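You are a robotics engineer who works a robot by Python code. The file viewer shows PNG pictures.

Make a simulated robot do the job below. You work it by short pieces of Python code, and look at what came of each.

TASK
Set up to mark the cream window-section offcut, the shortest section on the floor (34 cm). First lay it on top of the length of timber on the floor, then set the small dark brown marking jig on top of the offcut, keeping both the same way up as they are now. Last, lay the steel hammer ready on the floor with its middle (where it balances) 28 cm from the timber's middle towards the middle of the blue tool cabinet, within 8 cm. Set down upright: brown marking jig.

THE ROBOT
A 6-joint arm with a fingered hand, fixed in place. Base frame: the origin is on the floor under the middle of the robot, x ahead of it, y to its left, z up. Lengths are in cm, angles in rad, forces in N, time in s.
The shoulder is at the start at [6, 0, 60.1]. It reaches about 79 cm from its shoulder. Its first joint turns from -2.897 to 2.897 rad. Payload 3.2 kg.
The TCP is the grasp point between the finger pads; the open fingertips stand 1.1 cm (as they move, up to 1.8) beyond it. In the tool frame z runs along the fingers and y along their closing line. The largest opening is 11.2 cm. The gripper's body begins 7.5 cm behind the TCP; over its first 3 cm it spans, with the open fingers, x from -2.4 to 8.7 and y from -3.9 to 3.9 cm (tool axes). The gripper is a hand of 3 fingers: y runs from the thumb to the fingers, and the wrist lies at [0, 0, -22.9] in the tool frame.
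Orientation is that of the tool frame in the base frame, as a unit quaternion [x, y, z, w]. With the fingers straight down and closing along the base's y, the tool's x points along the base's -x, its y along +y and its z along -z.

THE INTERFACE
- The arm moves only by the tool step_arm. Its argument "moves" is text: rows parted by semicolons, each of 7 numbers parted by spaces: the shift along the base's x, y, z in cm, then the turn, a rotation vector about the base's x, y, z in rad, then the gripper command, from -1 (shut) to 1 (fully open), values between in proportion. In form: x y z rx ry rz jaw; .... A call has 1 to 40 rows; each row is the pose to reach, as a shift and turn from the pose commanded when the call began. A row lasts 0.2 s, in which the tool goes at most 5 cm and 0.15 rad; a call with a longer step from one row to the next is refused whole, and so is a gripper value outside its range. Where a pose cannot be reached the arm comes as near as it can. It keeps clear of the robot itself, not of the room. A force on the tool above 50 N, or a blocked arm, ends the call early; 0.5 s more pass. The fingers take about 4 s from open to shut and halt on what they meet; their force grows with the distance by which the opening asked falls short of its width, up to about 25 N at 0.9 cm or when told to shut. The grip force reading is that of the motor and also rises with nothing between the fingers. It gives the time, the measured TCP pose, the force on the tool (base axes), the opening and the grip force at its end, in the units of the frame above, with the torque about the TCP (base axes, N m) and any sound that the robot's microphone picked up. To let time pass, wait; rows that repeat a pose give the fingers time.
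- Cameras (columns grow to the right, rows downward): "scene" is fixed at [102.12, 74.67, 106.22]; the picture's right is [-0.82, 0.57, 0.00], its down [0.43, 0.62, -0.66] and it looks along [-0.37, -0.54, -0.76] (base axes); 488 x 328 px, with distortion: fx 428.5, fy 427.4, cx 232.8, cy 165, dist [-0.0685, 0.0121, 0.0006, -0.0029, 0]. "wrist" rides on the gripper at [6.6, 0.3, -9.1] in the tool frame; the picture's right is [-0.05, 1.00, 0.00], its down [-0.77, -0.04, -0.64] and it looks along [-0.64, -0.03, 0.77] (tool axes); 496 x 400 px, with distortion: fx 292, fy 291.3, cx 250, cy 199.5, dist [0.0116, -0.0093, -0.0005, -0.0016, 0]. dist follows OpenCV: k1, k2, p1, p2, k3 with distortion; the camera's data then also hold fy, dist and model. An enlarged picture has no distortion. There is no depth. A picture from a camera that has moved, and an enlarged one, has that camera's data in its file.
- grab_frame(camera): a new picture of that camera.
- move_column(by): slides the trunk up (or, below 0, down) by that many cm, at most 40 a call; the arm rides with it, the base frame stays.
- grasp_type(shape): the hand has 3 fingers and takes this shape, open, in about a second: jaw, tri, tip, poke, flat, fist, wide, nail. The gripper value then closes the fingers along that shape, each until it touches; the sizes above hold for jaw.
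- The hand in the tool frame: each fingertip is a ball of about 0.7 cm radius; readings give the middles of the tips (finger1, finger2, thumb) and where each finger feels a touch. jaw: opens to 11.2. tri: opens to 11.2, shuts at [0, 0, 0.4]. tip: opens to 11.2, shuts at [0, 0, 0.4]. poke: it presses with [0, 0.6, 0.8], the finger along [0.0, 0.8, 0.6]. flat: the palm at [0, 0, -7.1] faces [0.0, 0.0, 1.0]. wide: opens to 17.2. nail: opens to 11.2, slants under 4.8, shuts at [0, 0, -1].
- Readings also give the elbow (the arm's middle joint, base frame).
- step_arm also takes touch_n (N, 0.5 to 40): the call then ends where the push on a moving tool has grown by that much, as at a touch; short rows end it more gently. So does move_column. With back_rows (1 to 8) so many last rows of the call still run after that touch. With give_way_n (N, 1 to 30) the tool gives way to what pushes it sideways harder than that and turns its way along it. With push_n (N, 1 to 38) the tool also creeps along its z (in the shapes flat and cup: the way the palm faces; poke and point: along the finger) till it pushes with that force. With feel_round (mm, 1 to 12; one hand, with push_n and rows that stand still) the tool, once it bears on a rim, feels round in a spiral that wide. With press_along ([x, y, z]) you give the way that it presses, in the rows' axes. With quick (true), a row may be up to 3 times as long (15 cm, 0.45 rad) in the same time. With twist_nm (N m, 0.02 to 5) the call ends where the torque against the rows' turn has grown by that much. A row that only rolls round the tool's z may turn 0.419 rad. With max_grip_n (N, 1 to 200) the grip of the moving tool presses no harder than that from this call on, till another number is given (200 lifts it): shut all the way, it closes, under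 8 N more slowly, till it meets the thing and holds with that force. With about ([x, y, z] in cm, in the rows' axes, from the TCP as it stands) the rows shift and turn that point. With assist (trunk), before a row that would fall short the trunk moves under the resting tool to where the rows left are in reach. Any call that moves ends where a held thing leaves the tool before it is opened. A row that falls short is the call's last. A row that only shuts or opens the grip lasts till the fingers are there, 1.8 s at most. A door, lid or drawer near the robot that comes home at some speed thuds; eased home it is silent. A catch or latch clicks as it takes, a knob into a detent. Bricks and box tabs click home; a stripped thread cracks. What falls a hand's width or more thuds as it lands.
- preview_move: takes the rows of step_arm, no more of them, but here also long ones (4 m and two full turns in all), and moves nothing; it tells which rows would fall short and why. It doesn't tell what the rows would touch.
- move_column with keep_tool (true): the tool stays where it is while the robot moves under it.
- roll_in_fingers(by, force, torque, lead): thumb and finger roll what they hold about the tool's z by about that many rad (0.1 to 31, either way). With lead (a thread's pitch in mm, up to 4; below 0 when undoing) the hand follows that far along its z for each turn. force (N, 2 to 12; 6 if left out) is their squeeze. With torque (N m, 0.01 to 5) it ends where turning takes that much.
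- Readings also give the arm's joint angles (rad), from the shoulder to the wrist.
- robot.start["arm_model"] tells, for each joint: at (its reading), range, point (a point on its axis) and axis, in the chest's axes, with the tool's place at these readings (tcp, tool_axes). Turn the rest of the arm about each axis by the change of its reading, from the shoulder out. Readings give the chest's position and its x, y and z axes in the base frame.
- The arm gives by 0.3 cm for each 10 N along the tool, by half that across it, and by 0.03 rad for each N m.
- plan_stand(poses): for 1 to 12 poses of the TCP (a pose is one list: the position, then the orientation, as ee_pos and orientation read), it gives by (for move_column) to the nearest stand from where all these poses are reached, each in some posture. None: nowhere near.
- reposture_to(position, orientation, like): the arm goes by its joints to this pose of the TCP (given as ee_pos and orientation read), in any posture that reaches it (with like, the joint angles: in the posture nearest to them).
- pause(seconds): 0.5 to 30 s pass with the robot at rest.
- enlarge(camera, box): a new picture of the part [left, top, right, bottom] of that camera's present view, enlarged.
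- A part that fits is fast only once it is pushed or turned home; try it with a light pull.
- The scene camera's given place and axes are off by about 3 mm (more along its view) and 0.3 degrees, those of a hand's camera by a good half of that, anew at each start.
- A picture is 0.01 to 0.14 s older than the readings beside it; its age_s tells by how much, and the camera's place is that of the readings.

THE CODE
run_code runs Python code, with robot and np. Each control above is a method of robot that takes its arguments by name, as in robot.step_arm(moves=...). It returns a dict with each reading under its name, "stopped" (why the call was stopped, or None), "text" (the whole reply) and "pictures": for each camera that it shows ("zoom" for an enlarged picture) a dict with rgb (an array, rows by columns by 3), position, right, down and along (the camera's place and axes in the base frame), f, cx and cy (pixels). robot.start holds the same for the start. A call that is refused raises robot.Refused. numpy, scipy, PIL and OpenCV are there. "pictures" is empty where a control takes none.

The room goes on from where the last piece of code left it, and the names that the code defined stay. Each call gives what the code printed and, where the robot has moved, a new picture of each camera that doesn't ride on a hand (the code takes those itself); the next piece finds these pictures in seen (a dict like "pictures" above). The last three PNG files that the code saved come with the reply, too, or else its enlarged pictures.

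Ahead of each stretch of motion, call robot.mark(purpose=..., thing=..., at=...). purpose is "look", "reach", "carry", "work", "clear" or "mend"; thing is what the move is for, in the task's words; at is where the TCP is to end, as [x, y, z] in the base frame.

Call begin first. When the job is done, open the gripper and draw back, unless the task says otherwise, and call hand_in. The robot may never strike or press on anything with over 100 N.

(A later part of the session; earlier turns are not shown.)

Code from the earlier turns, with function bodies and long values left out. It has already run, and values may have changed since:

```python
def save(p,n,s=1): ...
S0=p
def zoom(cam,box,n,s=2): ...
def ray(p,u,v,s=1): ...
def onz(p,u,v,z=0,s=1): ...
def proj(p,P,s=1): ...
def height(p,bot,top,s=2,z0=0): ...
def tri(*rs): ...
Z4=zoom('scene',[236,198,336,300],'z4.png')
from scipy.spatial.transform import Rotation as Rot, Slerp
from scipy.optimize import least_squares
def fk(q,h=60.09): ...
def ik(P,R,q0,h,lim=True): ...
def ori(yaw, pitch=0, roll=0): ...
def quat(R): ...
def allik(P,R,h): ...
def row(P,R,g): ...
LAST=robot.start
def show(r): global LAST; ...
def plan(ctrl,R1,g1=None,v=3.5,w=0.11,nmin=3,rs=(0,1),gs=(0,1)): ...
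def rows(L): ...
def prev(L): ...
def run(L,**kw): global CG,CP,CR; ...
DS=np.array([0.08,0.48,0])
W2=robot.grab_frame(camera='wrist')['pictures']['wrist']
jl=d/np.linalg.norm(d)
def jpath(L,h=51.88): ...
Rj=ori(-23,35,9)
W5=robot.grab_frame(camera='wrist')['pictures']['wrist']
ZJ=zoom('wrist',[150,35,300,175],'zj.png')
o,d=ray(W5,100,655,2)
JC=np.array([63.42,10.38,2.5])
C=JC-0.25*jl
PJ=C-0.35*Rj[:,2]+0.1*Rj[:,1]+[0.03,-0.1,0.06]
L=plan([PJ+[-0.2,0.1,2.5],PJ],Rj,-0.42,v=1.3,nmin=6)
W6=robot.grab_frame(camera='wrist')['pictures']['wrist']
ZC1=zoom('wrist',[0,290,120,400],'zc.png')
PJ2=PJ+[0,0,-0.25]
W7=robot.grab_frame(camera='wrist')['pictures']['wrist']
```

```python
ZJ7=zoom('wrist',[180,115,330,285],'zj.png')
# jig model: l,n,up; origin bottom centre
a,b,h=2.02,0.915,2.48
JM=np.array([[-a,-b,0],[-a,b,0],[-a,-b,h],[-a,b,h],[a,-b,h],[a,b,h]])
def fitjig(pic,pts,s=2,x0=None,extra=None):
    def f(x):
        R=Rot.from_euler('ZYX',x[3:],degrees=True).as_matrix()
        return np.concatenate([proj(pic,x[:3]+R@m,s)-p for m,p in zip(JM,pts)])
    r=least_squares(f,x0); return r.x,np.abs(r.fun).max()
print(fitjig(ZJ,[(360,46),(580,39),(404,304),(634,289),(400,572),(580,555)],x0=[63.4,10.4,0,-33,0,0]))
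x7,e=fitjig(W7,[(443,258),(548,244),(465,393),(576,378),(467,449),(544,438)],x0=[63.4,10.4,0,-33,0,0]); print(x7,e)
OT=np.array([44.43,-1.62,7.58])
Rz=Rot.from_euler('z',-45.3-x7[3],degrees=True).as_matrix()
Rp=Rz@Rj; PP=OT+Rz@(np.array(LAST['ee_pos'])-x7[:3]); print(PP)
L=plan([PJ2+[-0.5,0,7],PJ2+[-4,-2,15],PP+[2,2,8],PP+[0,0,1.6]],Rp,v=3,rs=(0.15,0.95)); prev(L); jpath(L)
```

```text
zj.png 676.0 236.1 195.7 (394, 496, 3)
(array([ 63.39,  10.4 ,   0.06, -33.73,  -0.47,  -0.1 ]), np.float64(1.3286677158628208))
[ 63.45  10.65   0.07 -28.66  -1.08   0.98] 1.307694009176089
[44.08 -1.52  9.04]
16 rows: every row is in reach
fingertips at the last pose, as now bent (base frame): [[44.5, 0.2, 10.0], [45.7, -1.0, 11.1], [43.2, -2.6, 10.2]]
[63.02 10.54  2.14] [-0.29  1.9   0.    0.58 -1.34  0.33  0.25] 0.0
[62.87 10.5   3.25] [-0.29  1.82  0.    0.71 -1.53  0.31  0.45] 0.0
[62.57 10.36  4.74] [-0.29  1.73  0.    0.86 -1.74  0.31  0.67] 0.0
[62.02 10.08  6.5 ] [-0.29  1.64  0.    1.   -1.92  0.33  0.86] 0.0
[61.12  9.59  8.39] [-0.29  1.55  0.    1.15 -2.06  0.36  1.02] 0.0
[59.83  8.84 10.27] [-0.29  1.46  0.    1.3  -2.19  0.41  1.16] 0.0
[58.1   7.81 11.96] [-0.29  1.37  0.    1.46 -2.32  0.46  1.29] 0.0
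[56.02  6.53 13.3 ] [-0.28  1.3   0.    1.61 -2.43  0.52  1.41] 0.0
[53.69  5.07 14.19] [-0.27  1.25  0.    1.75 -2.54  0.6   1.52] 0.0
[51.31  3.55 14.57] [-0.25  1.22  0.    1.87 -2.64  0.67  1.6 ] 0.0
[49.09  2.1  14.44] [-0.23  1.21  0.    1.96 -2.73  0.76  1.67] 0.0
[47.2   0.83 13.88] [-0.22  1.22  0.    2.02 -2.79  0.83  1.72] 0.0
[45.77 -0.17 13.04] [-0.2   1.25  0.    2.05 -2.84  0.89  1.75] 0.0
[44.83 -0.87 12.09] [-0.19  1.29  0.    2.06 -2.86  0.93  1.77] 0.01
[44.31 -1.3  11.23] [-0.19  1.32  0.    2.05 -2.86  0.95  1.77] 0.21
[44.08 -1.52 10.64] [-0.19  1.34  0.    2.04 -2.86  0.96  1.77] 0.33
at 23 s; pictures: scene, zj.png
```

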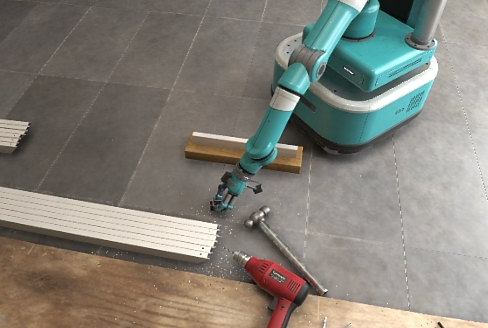

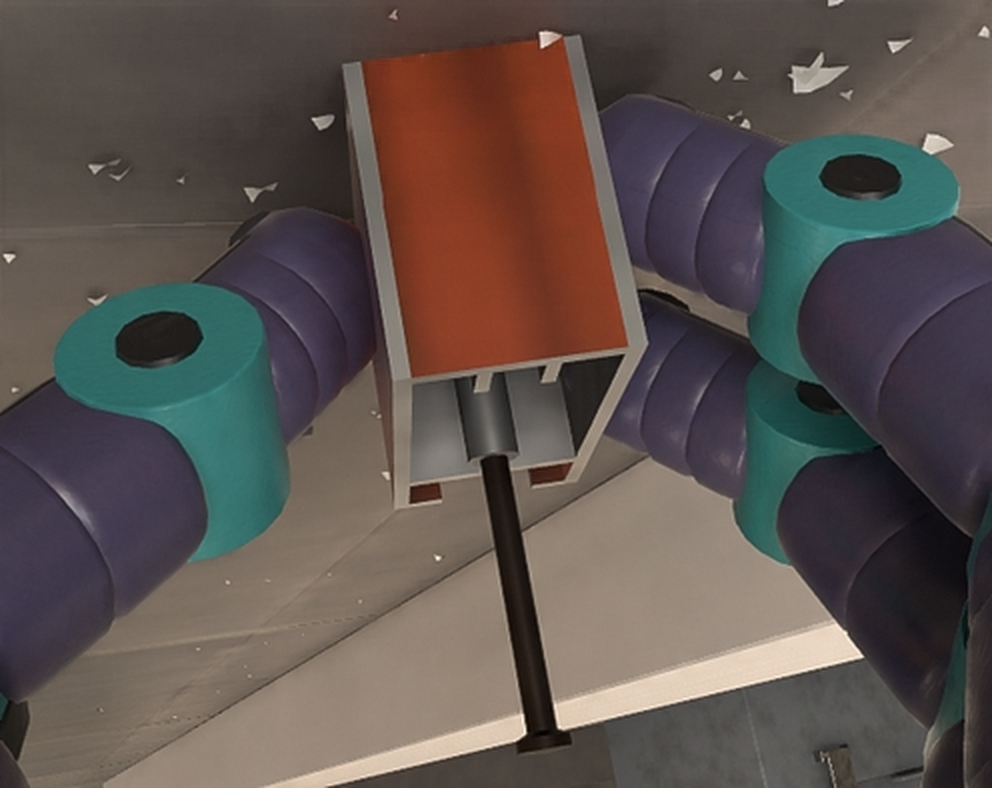

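```python
x7,e=fitjig(ZJ7,[(342,65),(581,35),(392,381),(648,343),(395,509),(579,481)],x0=[63.4,10.4,0,-33,0,0]); print(x7,e)
E7=(np.array(LAST['ee_pos']),Rot.from_quat(LAST['orientation']).as_matrix())
ol=np.array([np.cos(np.radians(-45.3)),np.sin(np.radians(-45.3)),0]); on=np.cross([0,0,1],ol)
for s in (4,0,-2,-3,-4,-6):
    for dz in (0,4):
        print(s,dz,ik(PP+s*ol+[0,0,dz],Rp,[-.19,1.34,0,2.04,-2.86,.96,1.77],51.88,lim=False)[0].round(3))
```

```text
[ 63.46  10.65   0.09 -28.41  -1.07   0.83] 1.4605198614062829
4 0 [-0.06  1.39  0.    1.91 -2.93  0.89  1.72]
4 4 [-0.06  1.25  0.    2.02 -2.92  0.87  1.71]
0 0 [-0.17  1.4   0.    2.   -2.91  0.98  1.78]
0 4 [-0.17  1.26  0.    2.11 -2.89  0.96  1.77]
-2 0 [-0.24  1.4   0.    2.03 -2.89  1.01  1.82]
-2 4 [-0.24  1.26  0.    2.15 -2.87  0.99  1.81]
-3 0 [-0.27  1.4   0.    2.05 -2.87  1.03  1.84]
-3 4 [-0.27  1.27  0.    2.17 -2.86  1.01  1.83]
-4 0 [-0.31  1.41  0.    2.06 -2.86  1.04  1.86]
-4 4 [-0.31  1.27  0.    2.19 -2.85  1.02  1.85]
-6 0 [-0.38  1.41  0.    2.09 -2.83  1.06  1.91]
-6 4 [-0.38  1.27  0.    2.21 -2.81  1.04  1.9 ]
at 23 s; pictures: none, as the robot has not moved
```

```python
def place_pose(x,E,target,yaw,bias=(-0.5,-0.1)):
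    RJ=Rot.from_euler('ZYX',[x[3],x[4]-bias[0],x[5]-bias[1]],degrees=True).as_matrix()
    D=Rot.from_euler('z',yaw,degrees=True).as_matrix()@RJ.T
    return target+D@(E[0]-x[:3]), D@E[1]
PP,Rp=place_pose(x7,E7,OT-2*ol,-47.0); print(PP)
L=plan([PJ2+[-0.5,0,7],PJ2+[-4,-2,15],PP+[2,2,8],PP+[0,0,1.7]],Rp,v=3,rs=(0.15,0.9)); prev(L); jpath(L+[(PP,Rp,0)])
robot.mark(purpose='carry',thing='brown marking jig',at=[float(x) for x in PP])
run(L)
W8=robot.grab_frame(camera='wrist')['pictures']['wrist']; save(W8,'w8.png',2)
ZJ8=zoom('wrist',[180,115,330,285],'zj.png')
ZS8=zoom('scene',[222,112,282,162],'z.png')
```

```text
[42.69 -0.07  9.03]
16 rows: every row is in reach
fingertips at the last pose, as now bent (base frame): [[43.2, 1.6, 10.1], [44.3, 0.4, 11.2], [41.8, -1.1, 10.3]]
[63.02 10.54  2.14] [-0.29  1.9   0.    0.58 -1.34  0.33  0.25] 0.0
[62.87 10.5   3.25] [-0.29  1.82  0.    0.71 -1.53  0.31  0.45] 0.0
[62.56 10.37  4.74] [-0.29  1.73  0.    0.86 -1.74  0.31  0.67] 0.0
[61.99 10.11  6.5 ] [-0.29  1.64  0.    1.   -1.91  0.33  0.86] 0.0
[61.05  9.67  8.39] [-0.29  1.55  0.    1.15 -2.03  0.37  0.99] 0.0
[59.67  9.   10.27] [-0.3   1.46  0.    1.3  -2.14  0.41  1.12] 0.0
[57.83  8.09 11.96] [-0.3   1.37  0.    1.46 -2.25  0.46  1.25] 0.0
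[55.58  6.98 13.31] [-0.3   1.3   0.    1.61 -2.35  0.52  1.37] 0.0
[53.06  5.72 14.2 ] [-0.3   1.24  0.    1.75 -2.45  0.59  1.48] 0.0
[50.48  4.42 14.58] [-0.29  1.21  0.    1.87 -2.53  0.66  1.58] 0.0
[48.06  3.16 14.46] [-0.29  1.2   0.    1.96 -2.61  0.73  1.66] 0.0
[46.02  2.06 13.92] [-0.28  1.22  0.    2.03 -2.66  0.8   1.72] 0.0
[44.48  1.17 13.1 ] [-0.28  1.24  0.    2.06 -2.7   0.85  1.77] 0.0
[43.47  0.54 12.16] [-0.27  1.28  0.    2.07 -2.75  0.9   1.8 ] 0.0
[42.92  0.13 11.31] [-0.26  1.31  0.    2.07 -2.78  0.93  1.81] 0.0
[42.69 -0.07 10.73] [-0.25  1.33  0.    2.07 -2.8   0.94  1.81] 0.0
[42.69 -0.07  9.03] [-0.25  1.39  0.    2.01 -2.8   0.95  1.82] 0.0
time: 26.9
ee_pos: [42.66, 0.26, 10.74]
orientation: [0.357, 0.884, -0.043, 0.298]
contact_force: [0.0, 0.2, 0.1]
ft_torque: [0.01, 0.01, 0.0]
width: 1.53
grasp_force: 6.0
shape: jaw
fingertips: [[1.04, 1.41, 0.42], [-1.06, 1.45, 0.38], [0.03, -1.5, 0.3]]
touch: [[0.95, 0.9, 0.43], [-0.99, 0.86, 0.26], [-0.03, -0.97, 0.38]]
joint angles: [-0.264, 1.33, 0.0, 2.066, -2.787, 0.941, 1.812]
elbow: [34.73, 7.64, 55.7]
joints allow a turn about the tool's z of: [1.047, -4.712]
trunk travel left (down, up): [-0.2, 58.8]
chest position: [0.04, 0.08, 51.88]
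chest axes: [[1.0, 0.0, 0.0], [0.0, 1.0, -0.0001], [0.0, 0.0001, 1.0]]
zj.png 676.0 236.1 195.7 (394, 496, 3)
z.png 2790.3 118.2 346.9 (327, 488, 3)
at 27 s; pictures: scene, w8.png, zj.png, z.png
```

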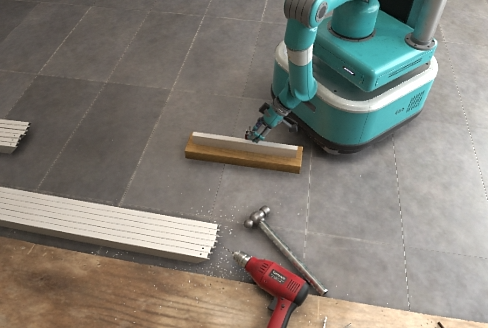

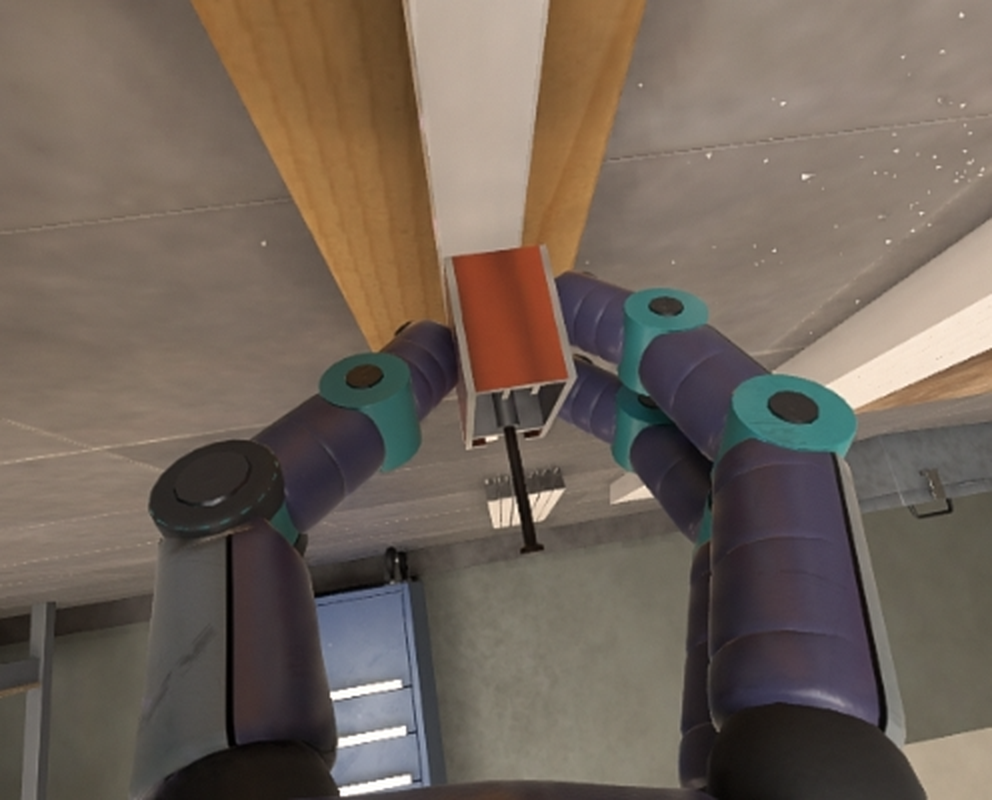

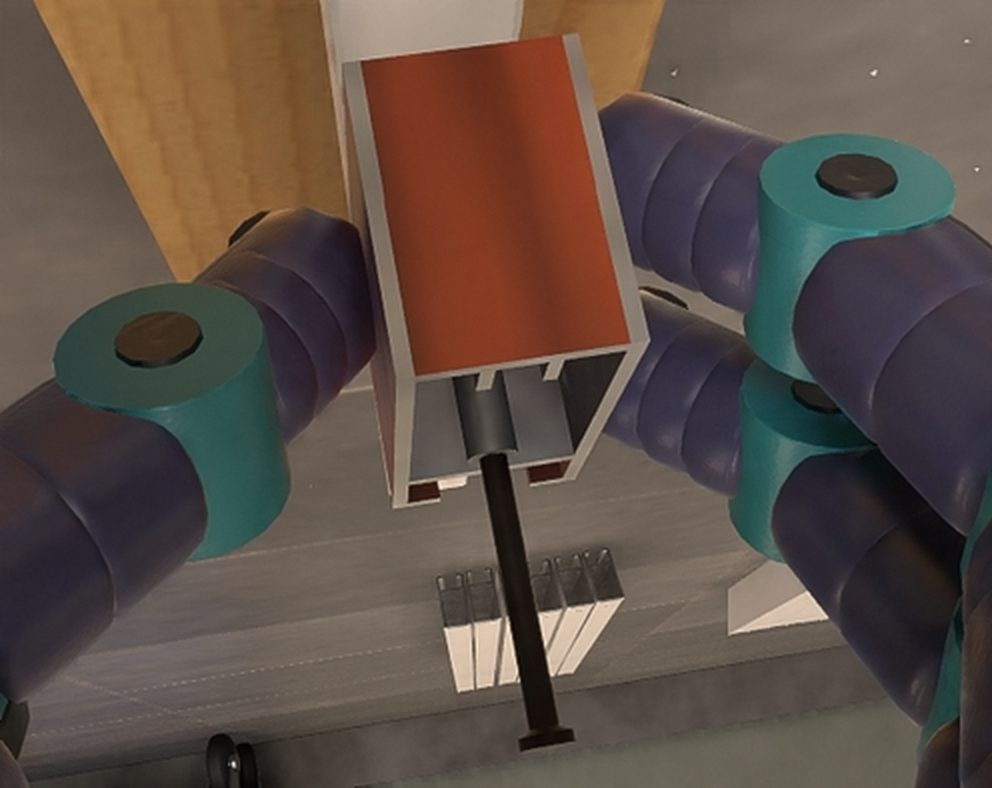

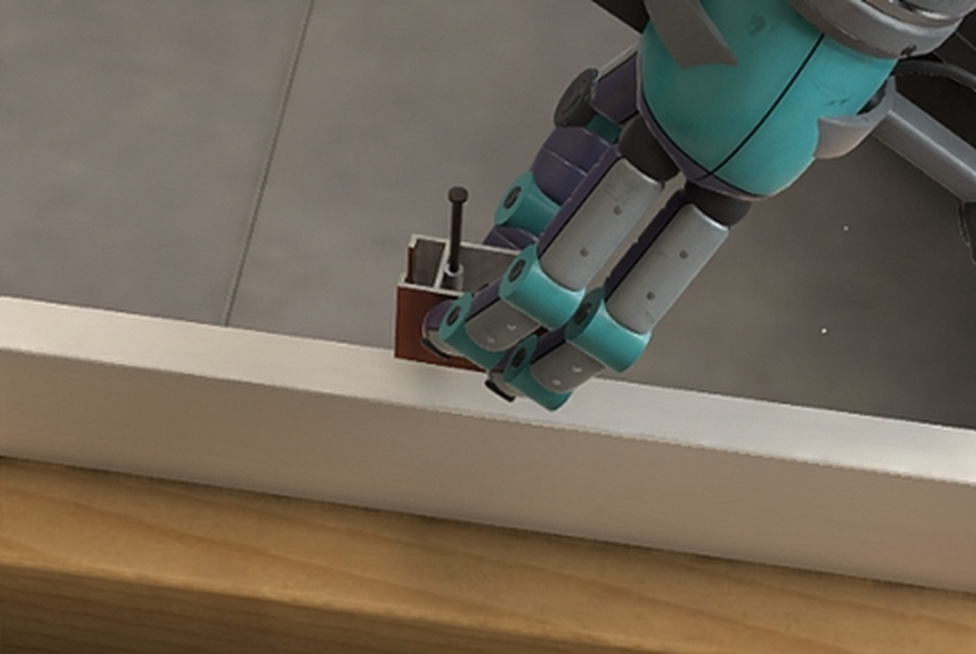

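```python
x8,e=fitjig(ZJ8,[(343,63),(580,33),(395,380),(650,341),(392,508),(576,479)],x0=[43,0,9,-45,0,0]); print(x8,e,(x8[:3]-OT)@on)
for q in [(402,2),(549,2),(436,240),(526,235)]:
    P=onz(W8,*q,7.58,2); print(P,(P-OT)@on,(P-OT)@ol)
ZO8=zoom('wrist',[160,0,320,140],'zo.png')
ZC2=zoom('wrist',[130,260,260,400],'zc.png')
```

```text
[ 42.87   0.01   9.31 -47.52  -0.28  -0.77] 2.07725336772819 0.04172289489093321
[38.5   3.17  7.58] -0.845215997982299 -7.57326225790165
[40.    4.36  7.58] 1.0587191905823736 -7.372330052347982
[42.28 -0.7   7.58] -0.8749020929513222 -2.1658342063082703
[43.87  0.51  7.58] 1.1040478141283523 -1.907397754622304
zo.png 823.6 275.6 561.9 (394, 496, 3)
zc.png 821.7 401.8 -170.2 (394, 496, 3)
at 27 s; pictures: zo.png, zc.png
```

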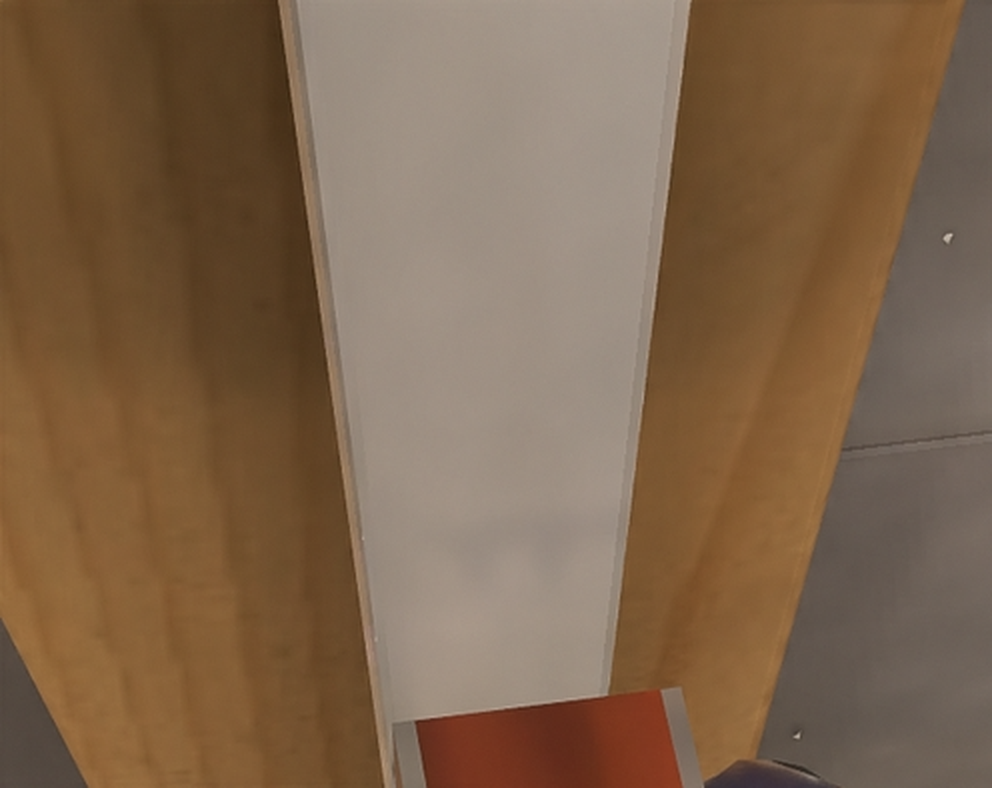

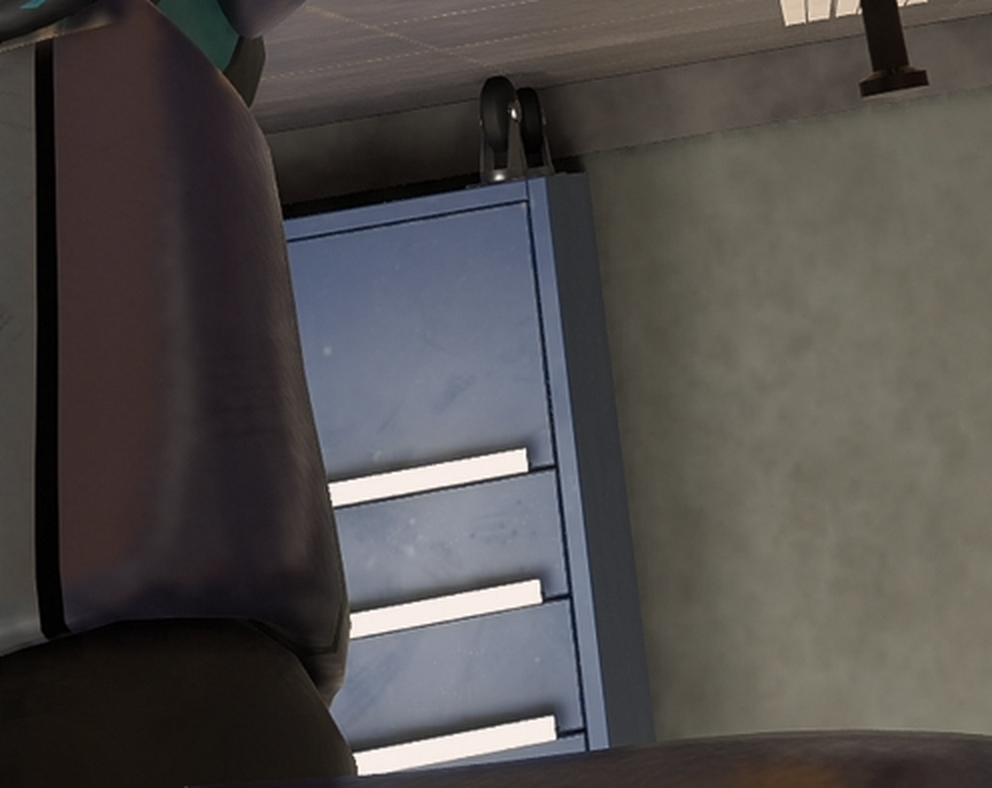

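```python
for q in [(293,2),(689,2),(384,715),(608,690)]:
    P=onz(ZO8,*q,7.58,2); print(P,(P-OT)@on,(P-OT)@ol)
Q=PP+0.14*on
L=[(np.array([Q[0],Q[1],z]),Rp,-1.0) for z in (10.3,9.85,9.5,9.3,9.17,9.08,9.0,8.93)]
r=run(L,touch_n=1.6)
W9=robot.grab_frame(camera='wrist')['pictures']['wrist']; save(W9,'w9.png',2)
ZJ9=zoom('wrist',[180,80,330,250],'zj.png')
ZS9=zoom('scene',[222,112,282,162],'z.png')
```

```text
[38.55  3.23  7.58] -0.7695120069689977 -7.584361791225744
[39.98  4.37  7.58] 1.0561098435682037 -7.387891273397929
[42.75 -1.08  7.58] -0.8154807765929427 -1.5620412701038002
[44.09  0.15  7.58] 1.0014158925465195 -1.4947800781947145
time: 28.5
ee_pos: [42.88, 0.19, 9.28]
orientation: [0.357, 0.884, -0.043, 0.298]
contact_force: [0.0, 0.1, 0.5]
ft_torque: [0.01, 0.0, 0.01]
width: 1.61
grasp_force: 5.9
shape: jaw
fingertips: [[0.96, 1.35, 0.35], [-0.99, 1.31, 0.41], [0.03, -1.5, 0.3]]
touch: [[0.95, 0.87, 0.3], [-0.98, 0.84, 0.39], [0.09, -0.99, 0.4]]
joint angles: [-0.262, 1.379, 0.0, 2.018, -2.787, 0.941, 1.81]
elbow: [34.56, 8.11, 54.46]
joints allow a turn about the tool's z of: [1.047, -4.712]
trunk travel left (down, up): [-0.2, 58.8]
chest position: [0.04, 0.08, 51.87]
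chest axes: [[1.0, 0.0, 0.0], [0.0, 1.0, -0.0001], [0.0, 0.0001, 1.0]]
stopped in row 6: the force on the tool changed by as much as was asked; the commanded pose now lies on the row's line, as far along as the tool got
zj.png 676.7 236.1 276.8 (394, 496, 3)
z.png 2790.3 118.2 346.9 (327, 488, 3)
at 29 s; pictures: scene, w9.png, zj.png, z.png
```

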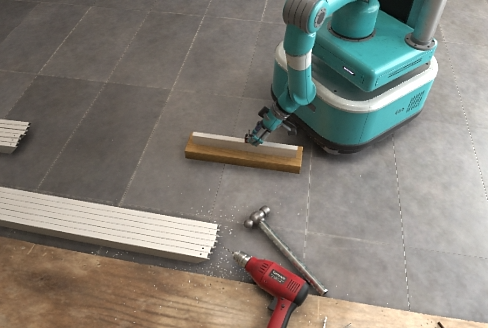

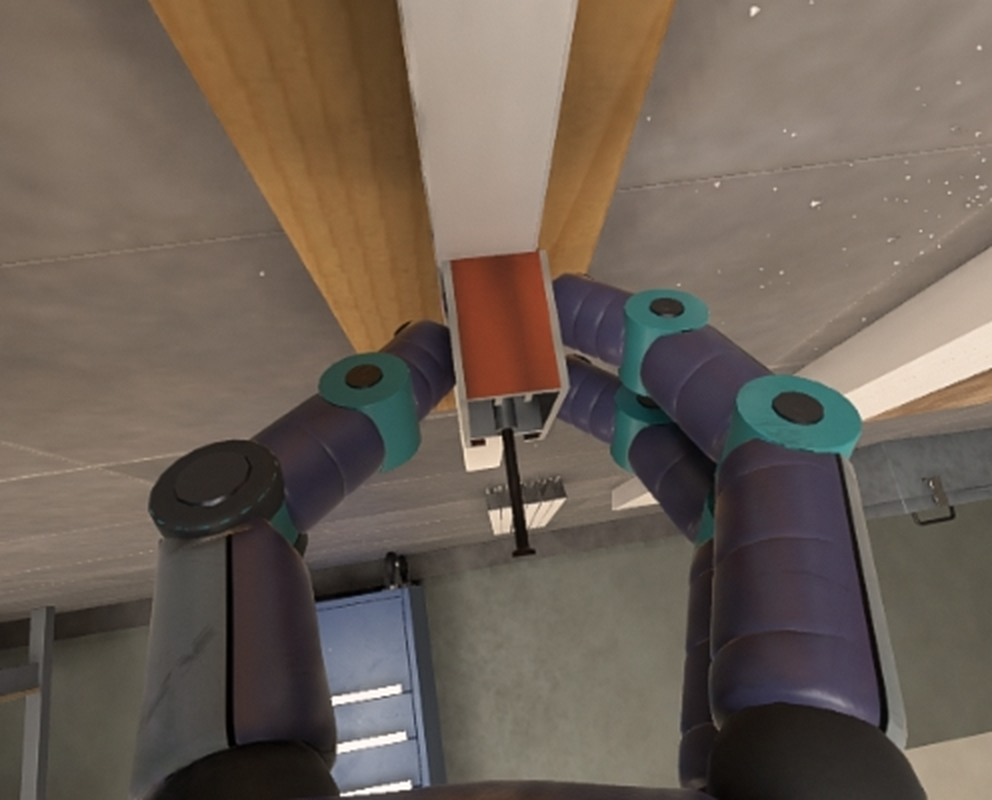

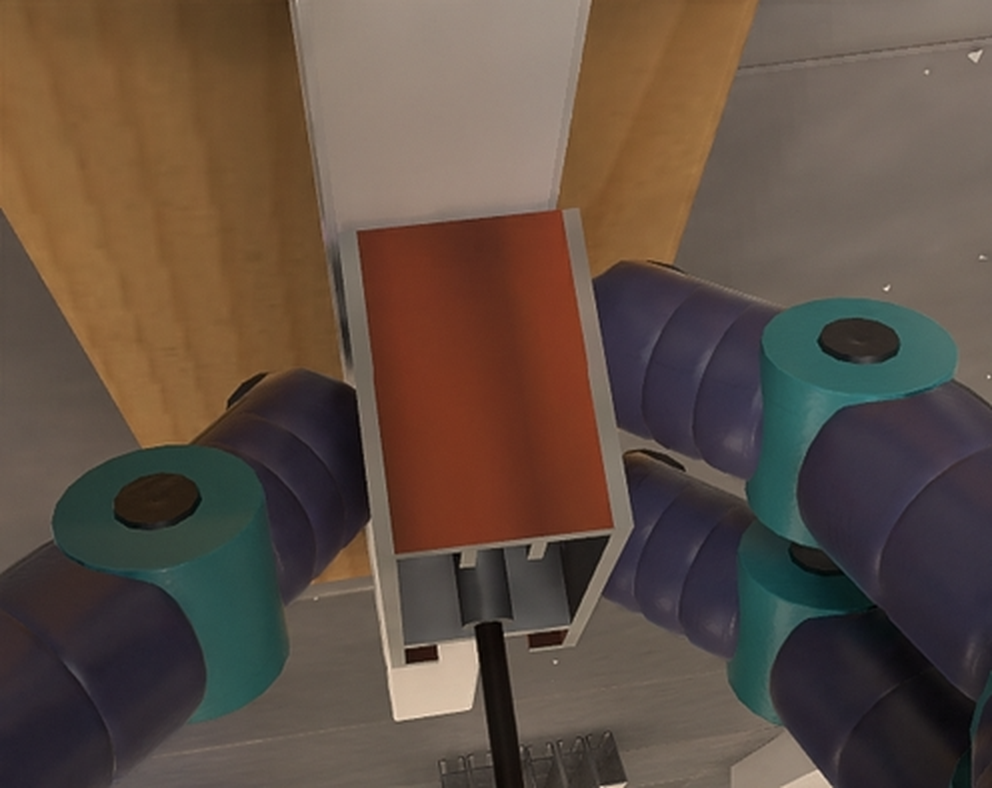

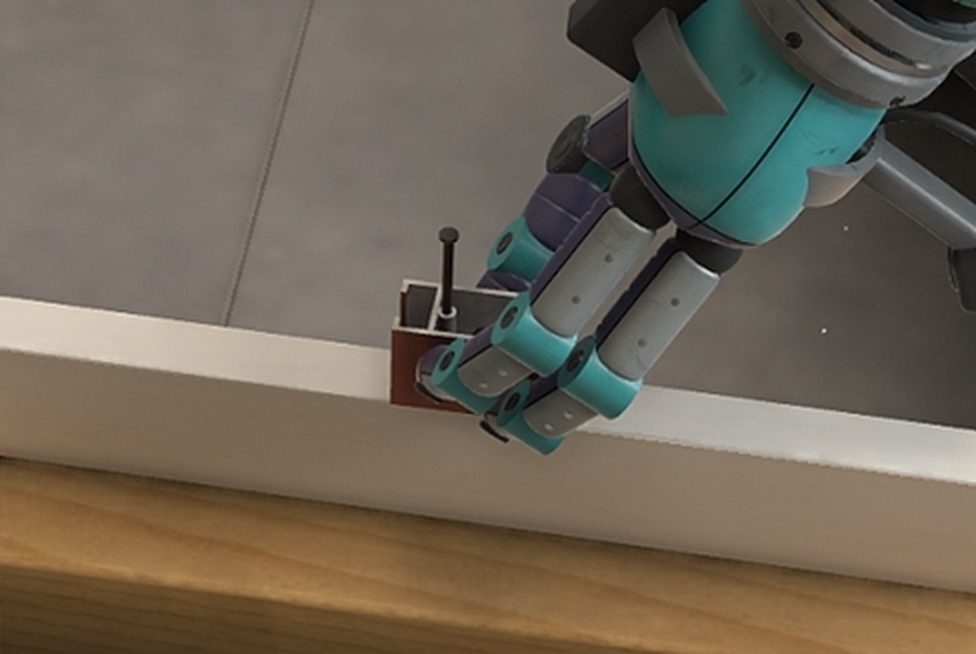

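```python
x9,e=fitjig(ZJ9,[(339,232),(579,208),(375,557),(634,525),(391,668),(576,644)],x0=[43,0,9,-45,0,0]); print(x9,e,(x9[:3]-OT)@on)
for q in [(297,2),(591,2),(333,225),(560,205),(394,721),(472,710)]:
    P=onz(ZJ9,*q,7.58,2); print(P,(P-OT)@on,(P-OT)@ol)
za=zoom('wrist',[205,100,290,165],'za.png')
zb=zoom('scene',[238,128,268,148],'zb.png')
for i in range(4):
    g=robot.grab_frame(camera='wrist'); print({k:v for k,v in g.items() if k in('contact_force','time')})
```

```text
[ 43.11   0.01   7.84 -45.45   1.23   1.62] 2.507189729466745 0.2053613194824222
[39.48  2.33  7.58] -0.741069298137002 -6.2893472832268795
[40.98  3.37  7.58] 1.0557254703531929 -5.977632192000953
[41.26  0.56  7.58] -0.718555622299783 -3.775816961301587
[42.63  1.71  7.58] 1.063202592854035 -3.6353123117832817
[ 56.44 -15.12   7.58] -0.9566224665603827 18.043172864630233
[ 57.85 -13.94   7.58] 0.8699497666243095 18.194512634209655
za.png 1704.2 262.3 588.4 (394, 496, 3)
zb.png 6259.0 -51.5 559.8 (327, 488, 3)
{}
{}
{}
{}
at 29 s; pictures: za.png, zb.png
```

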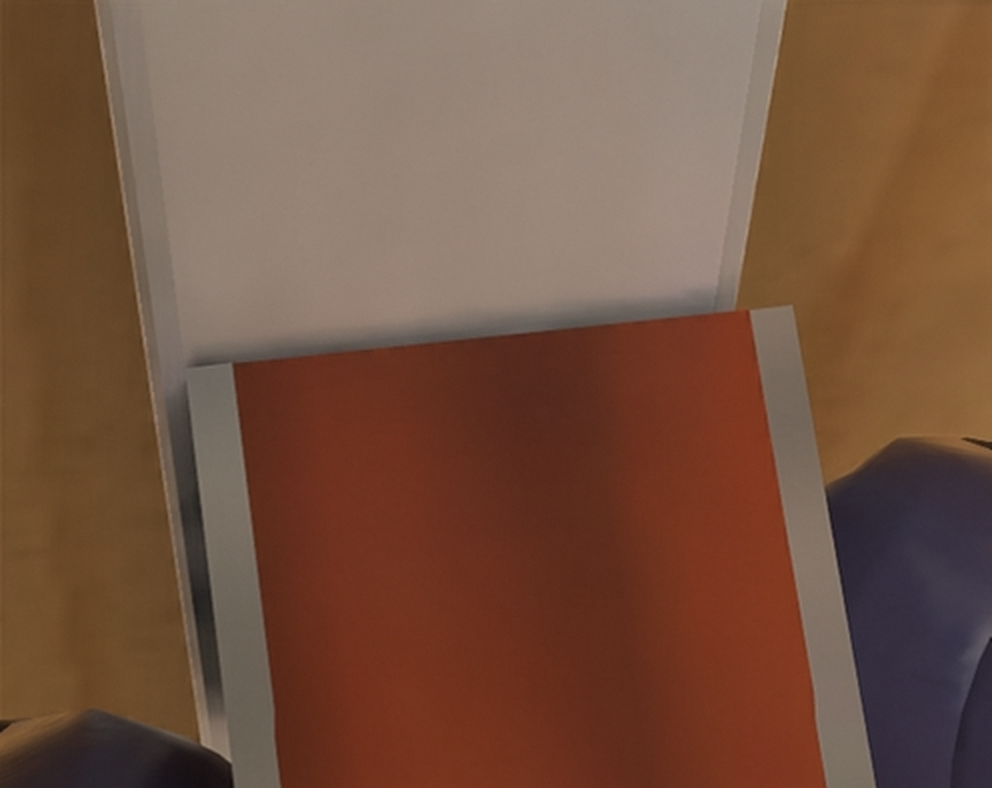

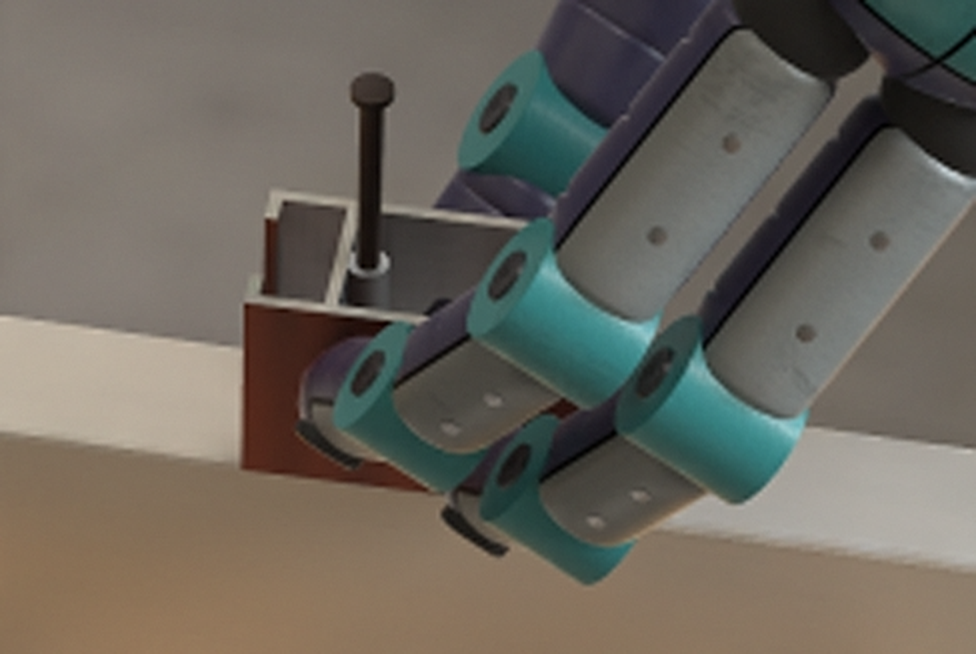

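```python
CP=np.array([Q[0],Q[1],9.26]); CR=Rp.copy(); CG=-1
p0=CP.copy()
def yawed(R,a): return Rot.from_euler('z',a,degrees=True).as_matrix()@R
robot.mark(purpose='clear',thing='brown marking jig',at=[float(x) for x in p0+[0,0,8.5]-1.5*ol])
L=[(p0,Rp,-0.6),(p0,Rp,-0.42),(p0+[0,0,0.4],Rp,-0.32),(p0+[0,0,1.4],Rp,-0.22),(p0+[0,0,2.9]-0.2*ol,yawed(Rp,-2),-0.15),
   (p0+[0,0,4.6]-0.5*ol,yawed(Rp,-6),-0.1),(p0+[0,0,6.3]-0.9*ol,yawed(Rp,-11),-0.1),(p0+[0,0,7.7]-1.3*ol,yawed(Rp,-16),-0.1),(p0+[0,0,8.5]-1.5*ol,yawed(Rp,-19),-0.1)]
prev(L); jpath(L)
run(L)
W10=robot.grab_frame(camera='wrist')['pictures']['wrist']; save(W10,'w10.png',2)
ZC3=zoom('wrist',[150,250,350,400],'zc.png')
ZS10=zoom('scene',[222,112,282,162],'z.png')
```

```text
9 rows: every row is in reach
fingertips at the last pose, as now bent (base frame): [[42.6, 2.4, 17.2], [43.3, 0.9, 18.3], [40.5, 0.4, 17.5]]
[42.79  0.02  9.26] [-0.26  1.38  0.    2.02 -2.8   0.94  1.82] 0.0
[42.79  0.02  9.26] [-0.26  1.38  0.    2.02 -2.8   0.94  1.82] 0.0
[42.79  0.02  9.66] [-0.26  1.37  0.    2.03 -2.8   0.94  1.81] 0.0
[42.79  0.02 10.66] [-0.26  1.33  0.    2.06 -2.79  0.94  1.81] 0.0
[42.65  0.17 12.16] [-0.27  1.28  0.    2.09 -2.73  0.91  1.82] 0.0
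[42.44  0.38 13.86] [-0.31  1.22  0.    2.12 -2.61  0.86  1.83] 0.0
[42.16  0.66 15.56] [-0.34  1.16  0.    2.13 -2.45  0.81  1.81] 0.0
[41.87  0.95 16.96] [-0.37  1.11  0.    2.13 -2.28  0.76  1.77] 0.0
[41.73  1.09 17.76] [-0.39  1.08  0.    2.13 -2.17  0.74  1.73] 0.0
time: 31.6
ee_pos: [41.68, 1.21, 17.8]
orientation: [0.501, 0.812, -0.094, 0.286]
contact_force: [-0.4, -0.6, 0.4]
ft_torque: [0.02, 0.01, 0.02]
width: 5.03
grasp_force: 0.1
shape: jaw
fingertips: [[1.02, 3.18, 0.4], [-1.05, 3.17, 0.42], [0.0, -3.26, 0.2]]
joint angles: [-0.391, 1.08, 0.0, 2.128, -2.159, 0.737, 1.723]
elbow: [31.59, 10.4, 62.73]
joints allow a turn about the tool's z of: [1.222, -4.712]
trunk travel left (down, up): [-0.2, 58.8]
chest position: [0.04, 0.08, 51.88]
chest axes: [[1.0, 0.0, 0.0], [0.0, 1.0, -0.0001], [0.0, 0.0001, 1.0]]
zc.png 725.1 247.4 -111.0 (394, 496, 3)
z.png 2790.3 118.2 346.9 (327, 488, 3)
at 32 s; pictures: scene, w10.png, zc.png, z.png
```

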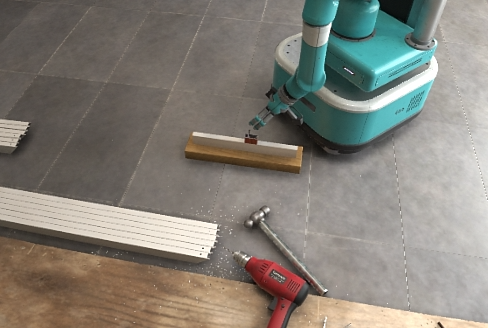

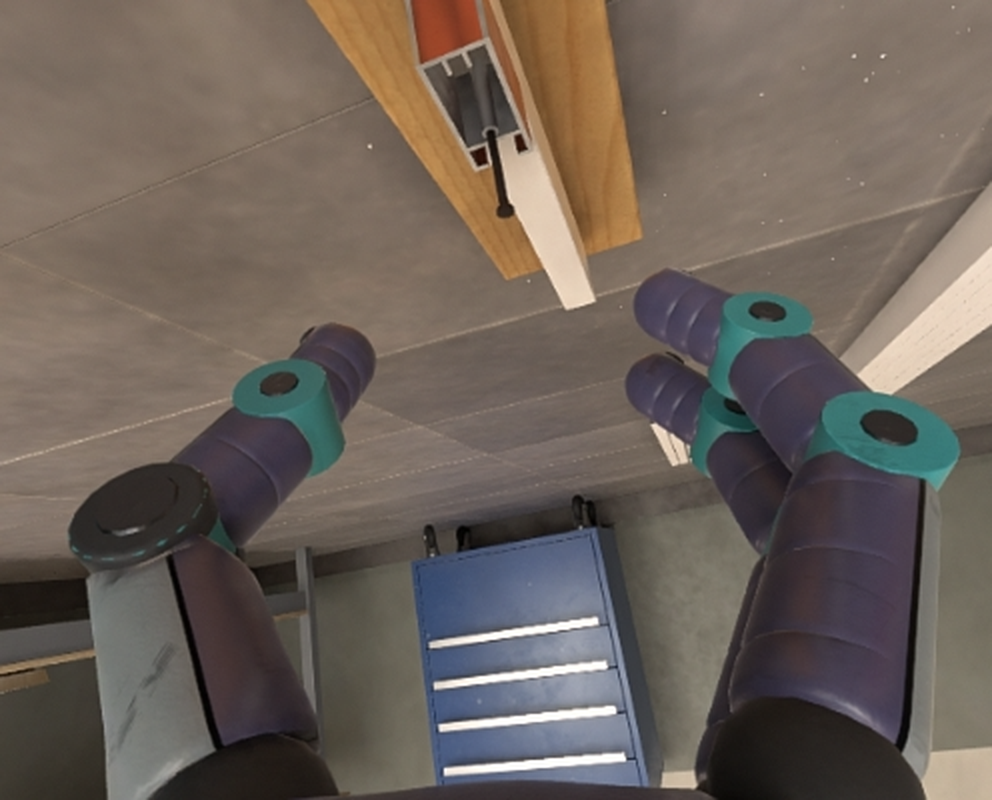

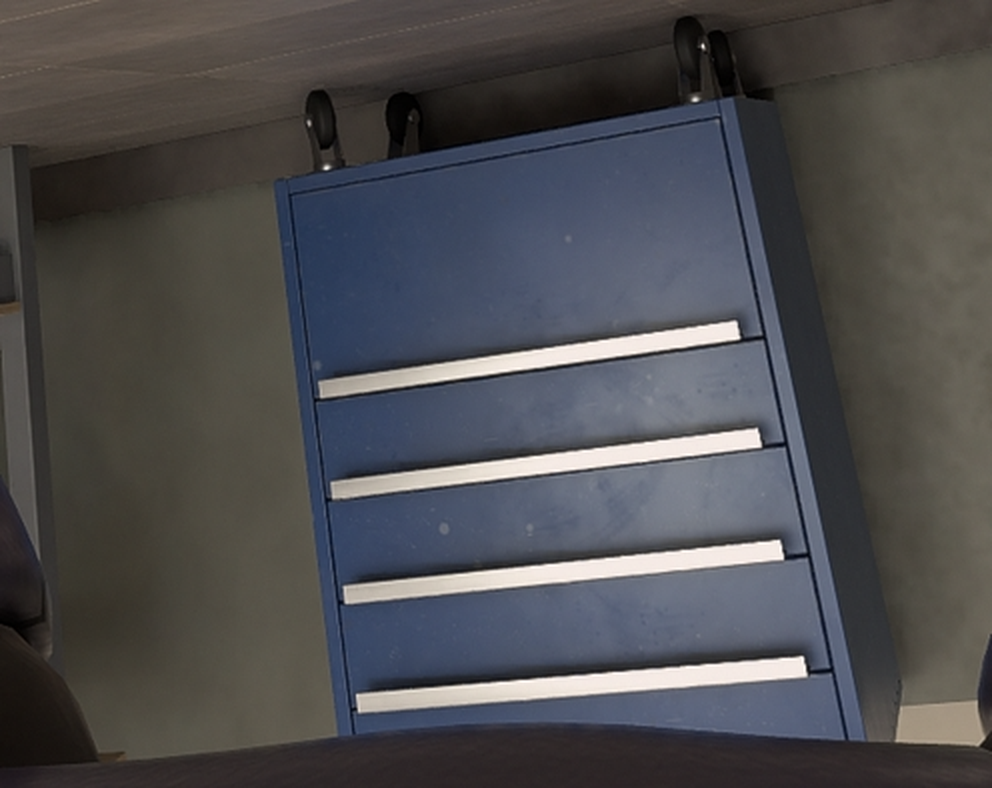

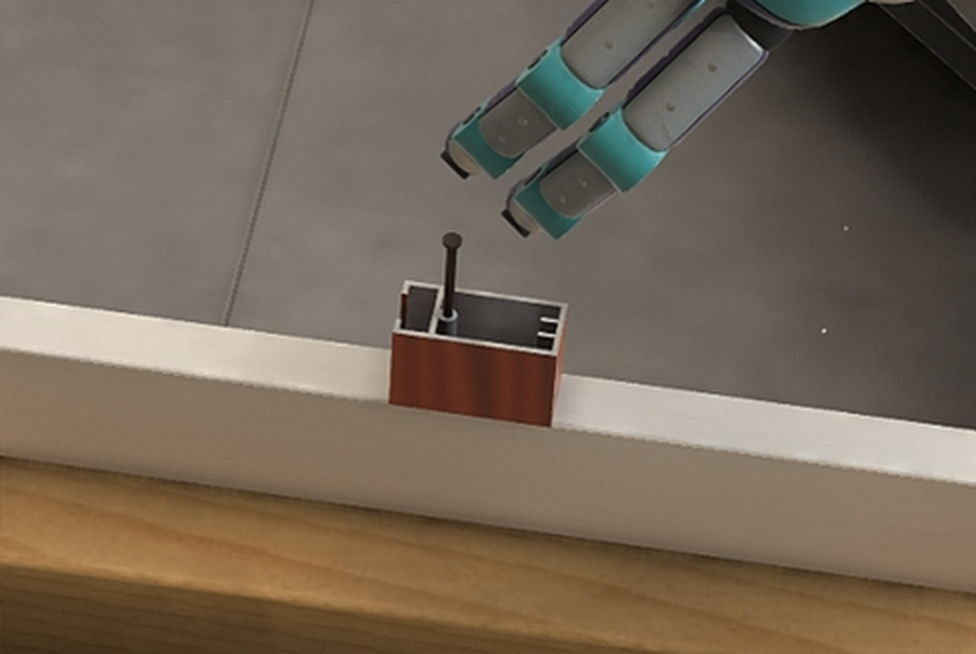

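```python
wh=np.array([onz(ZC3,*q,0,2) for q in [(316,89),(401,92),(686,16),(717,30)]]); print(wh)
print(tri(ray(ZC3,733,97,2),ray(ZC1,403,332,2),ray(ZC2,546,176,2)))
CAB=wh.mean(0); TM=np.array([44.45,-1.85,0]); u=(CAB-TM); u/=np.linalg.norm(u); TG=TM+28*u
print(CAB,np.degrees(np.arctan2(u[1],u[0])),TG,(TG-TM)@ol,(TG-TM)@on,np.linalg.norm(TG[:2]-[6,0]))
# hammer outline
for q in [(312,176),(350,146),(500,385),(540,355),(712,622),(750,588)]: print(q,onz(Z4,*q,1.5,2)+DS)
print('drill',[onz(Z4,*q,3.5,2)+DS for q in [(280,374),(405,407),(540,487),(610,532),(80,303)]])
print('long',[onz(S0,*q,0,2.5)+DS for q in [(0,555),(490,655)]],[onz(S0,*q,4,2.5)+DS for q in [(0,467),(546,562)]])
ZH=zoom('scene',[240,200,315,262],'zh.png')
```

```text
[[ 114.36 -194.62   -0.  ]
 [ 136.83 -214.77    0.  ]
 [ 155.28 -156.54    0.  ]
 [ 175.43 -177.35    0.  ]]
(array([ 152.56, -146.41,   12.44]), [0.25, 0.14, 0.29])
[ 145.48 -185.82   -0.  ] -61.22638644878481 [ 57.93 -26.39  -0.  ] 26.925221148435792 -7.683258820827657 58.25011837254943
(312, 176) [57.6  23.77  1.5 ]
(350, 146) [55.18 23.46  1.5 ]
(500, 385) [57.31 36.87  1.5 ]
(540, 355) [54.96 36.73  1.5 ]
(712, 622) [57.07 50.01  1.5 ]
(750, 588) [54.8  49.81  1.5 ]
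drill [array([65.51, 31.89,  3.5 ]), array([62.11, 36.12,  3.5 ]), array([59.8 , 42.14,  3.5 ]), array([58.74, 45.28,  3.5 ]), array([70.59, 24.22,  3.5 ])]
long [array([119.83, -21.74,   0.  ]), array([78.25, 22.59,  0.  ])] [array([115.64, -31.31,   4.  ]), array([67.84, 18.16,  4.  ])]
zh.png 2232.2 9.2 -182.9 (327, 488, 3)
at 32 s; pictures: zh.png
```

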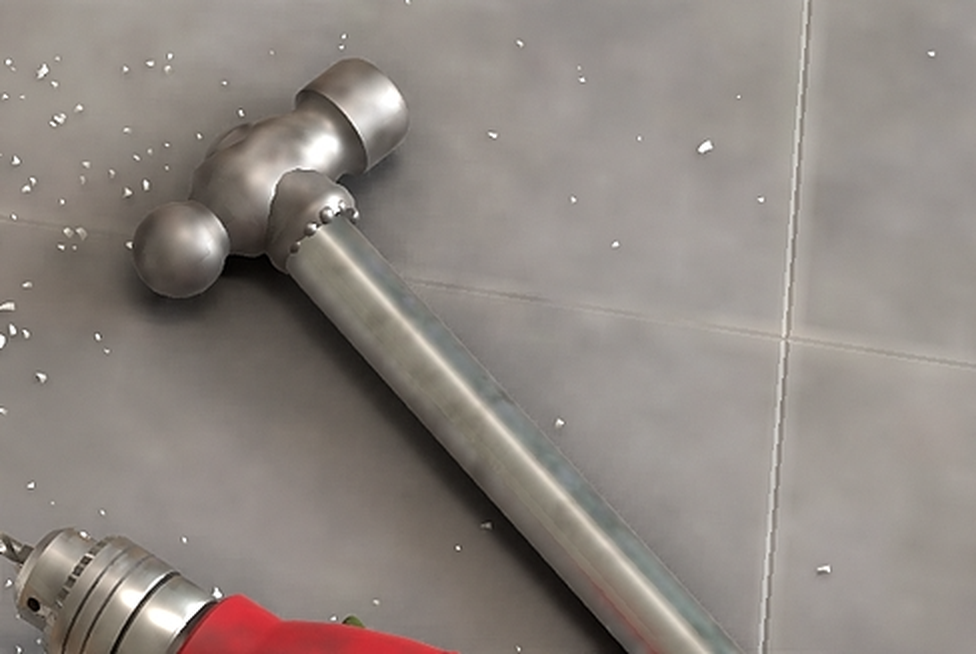

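```python
Rh=ori(-89,-13,20)
HC=np.array([56.33,27.0,1.6]); PH=HC-0.35*Rh[:,2]
print(PH,np.linalg.norm(PH-22.87*Rh[:,2]-[6,0,51.88]))
pre=PH+[-0.8,-0.5,5.5]
L=plan([CP+[5,9,1],pre+[-2,-3,7],pre],Rh,-0.1,v=3.5,w=0.11); prev(L+[(PH,Rh,-0.4)]); jpath(L+[(PH,Rh,0)])
robot.mark(purpose='reach',thing='steel hammer',at=[float(x) for x in PH])
run(L)
W11=robot.grab_frame(camera='wrist')['pictures']['wrist']; save(W11,'w11.png',2)
z=zoom('scene',[200,120,350,300],'z.png')
```

```text
[56.21 26.92  1.92] 55.968449297639424
15 rows: every row is in reach
fingertips at the last pose, as now bent (base frame): [[59.1, 28.2, 3.0], [59.4, 26.2, 2.6], [53.2, 27.1, 0.7]]
[42.17  1.88 17.83] [-0.39  1.07  0.    2.11 -2.14  0.7   1.72] 0.0
[42.92  3.25 17.9 ] [-0.4   1.06  0.    2.07 -2.08  0.65  1.71] 0.0
[43.95  5.15 17.87] [-0.42  1.06  0.    2.02 -1.98  0.58  1.68] 0.0
[45.21  7.51 17.67] [-0.43  1.06  0.    1.94 -1.86  0.51  1.63] 0.0
[46.64 10.21 17.24] [-0.45  1.08  0.    1.85 -1.71  0.43  1.56] 0.0
[48.17 13.1  16.55] [-0.46  1.12  0.    1.74 -1.51  0.37  1.45] 0.0
[49.7  16.01 15.59] [-0.48  1.17  0.    1.63 -1.29  0.31  1.3 ] 0.0
[51.14 18.74 14.4 ] [-0.48  1.23  0.    1.5  -1.03  0.27  1.12] 0.0
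[52.42 21.14 13.05] [-0.49  1.3   0.    1.38 -0.76  0.24  0.91] 0.0
[53.48 23.09 11.63] [-0.49  1.37  0.    1.26 -0.48  0.23  0.69] 0.0
[54.3  24.56 10.24] [-0.48  1.44  0.    1.15 -0.23  0.22  0.48] 0.0
[54.87 25.55  8.99] [-0.48  1.51  0.    1.07 -0.01  0.22  0.29] 0.0
[55.23 26.13  8.02] [-0.47  1.55  0.    1.01  0.16  0.22  0.15] 0.0
[55.41 26.42  7.42] [-0.47  1.58  0.    0.97  0.25  0.22  0.06] 0.0
[56.21 26.92  1.92] [-0.47  1.93  0.    0.39  0.02  0.48  0.17] 0.0
time: 34.7
ee_pos: [55.37, 26.72, 7.56]
orientation: [0.672, 0.711, 0.2, 0.043]
contact_force: [-0.7, -0.6, 0.4]
ft_torque: [-0.02, 0.03, -0.02]
width: 5.03
grasp_force: 0.2
shape: jaw
fingertips: [[1.02, 3.18, 0.4], [-1.05, 3.17, 0.42], [0.0, -3.26, 0.2]]
joint angles: [-0.475, 1.581, 0.0, 0.963, 0.208, 0.225, 0.112]
elbow: [32.36, 13.42, 48.16]
joints allow a turn about the tool's z of: [2.967, -3.142]
trunk travel left (down, up): [-0.2, 58.8]
chest position: [0.04, 0.08, 51.88]
chest axes: [[1.0, 0.0, 0.0], [0.0, 1.0, -0.0001], [0.0, 0.0001, 1.0]]
z.png 768.8 166.7 81.4 (327, 488, 3)
at 35 s; pictures: scene, w11.png, z.png
```

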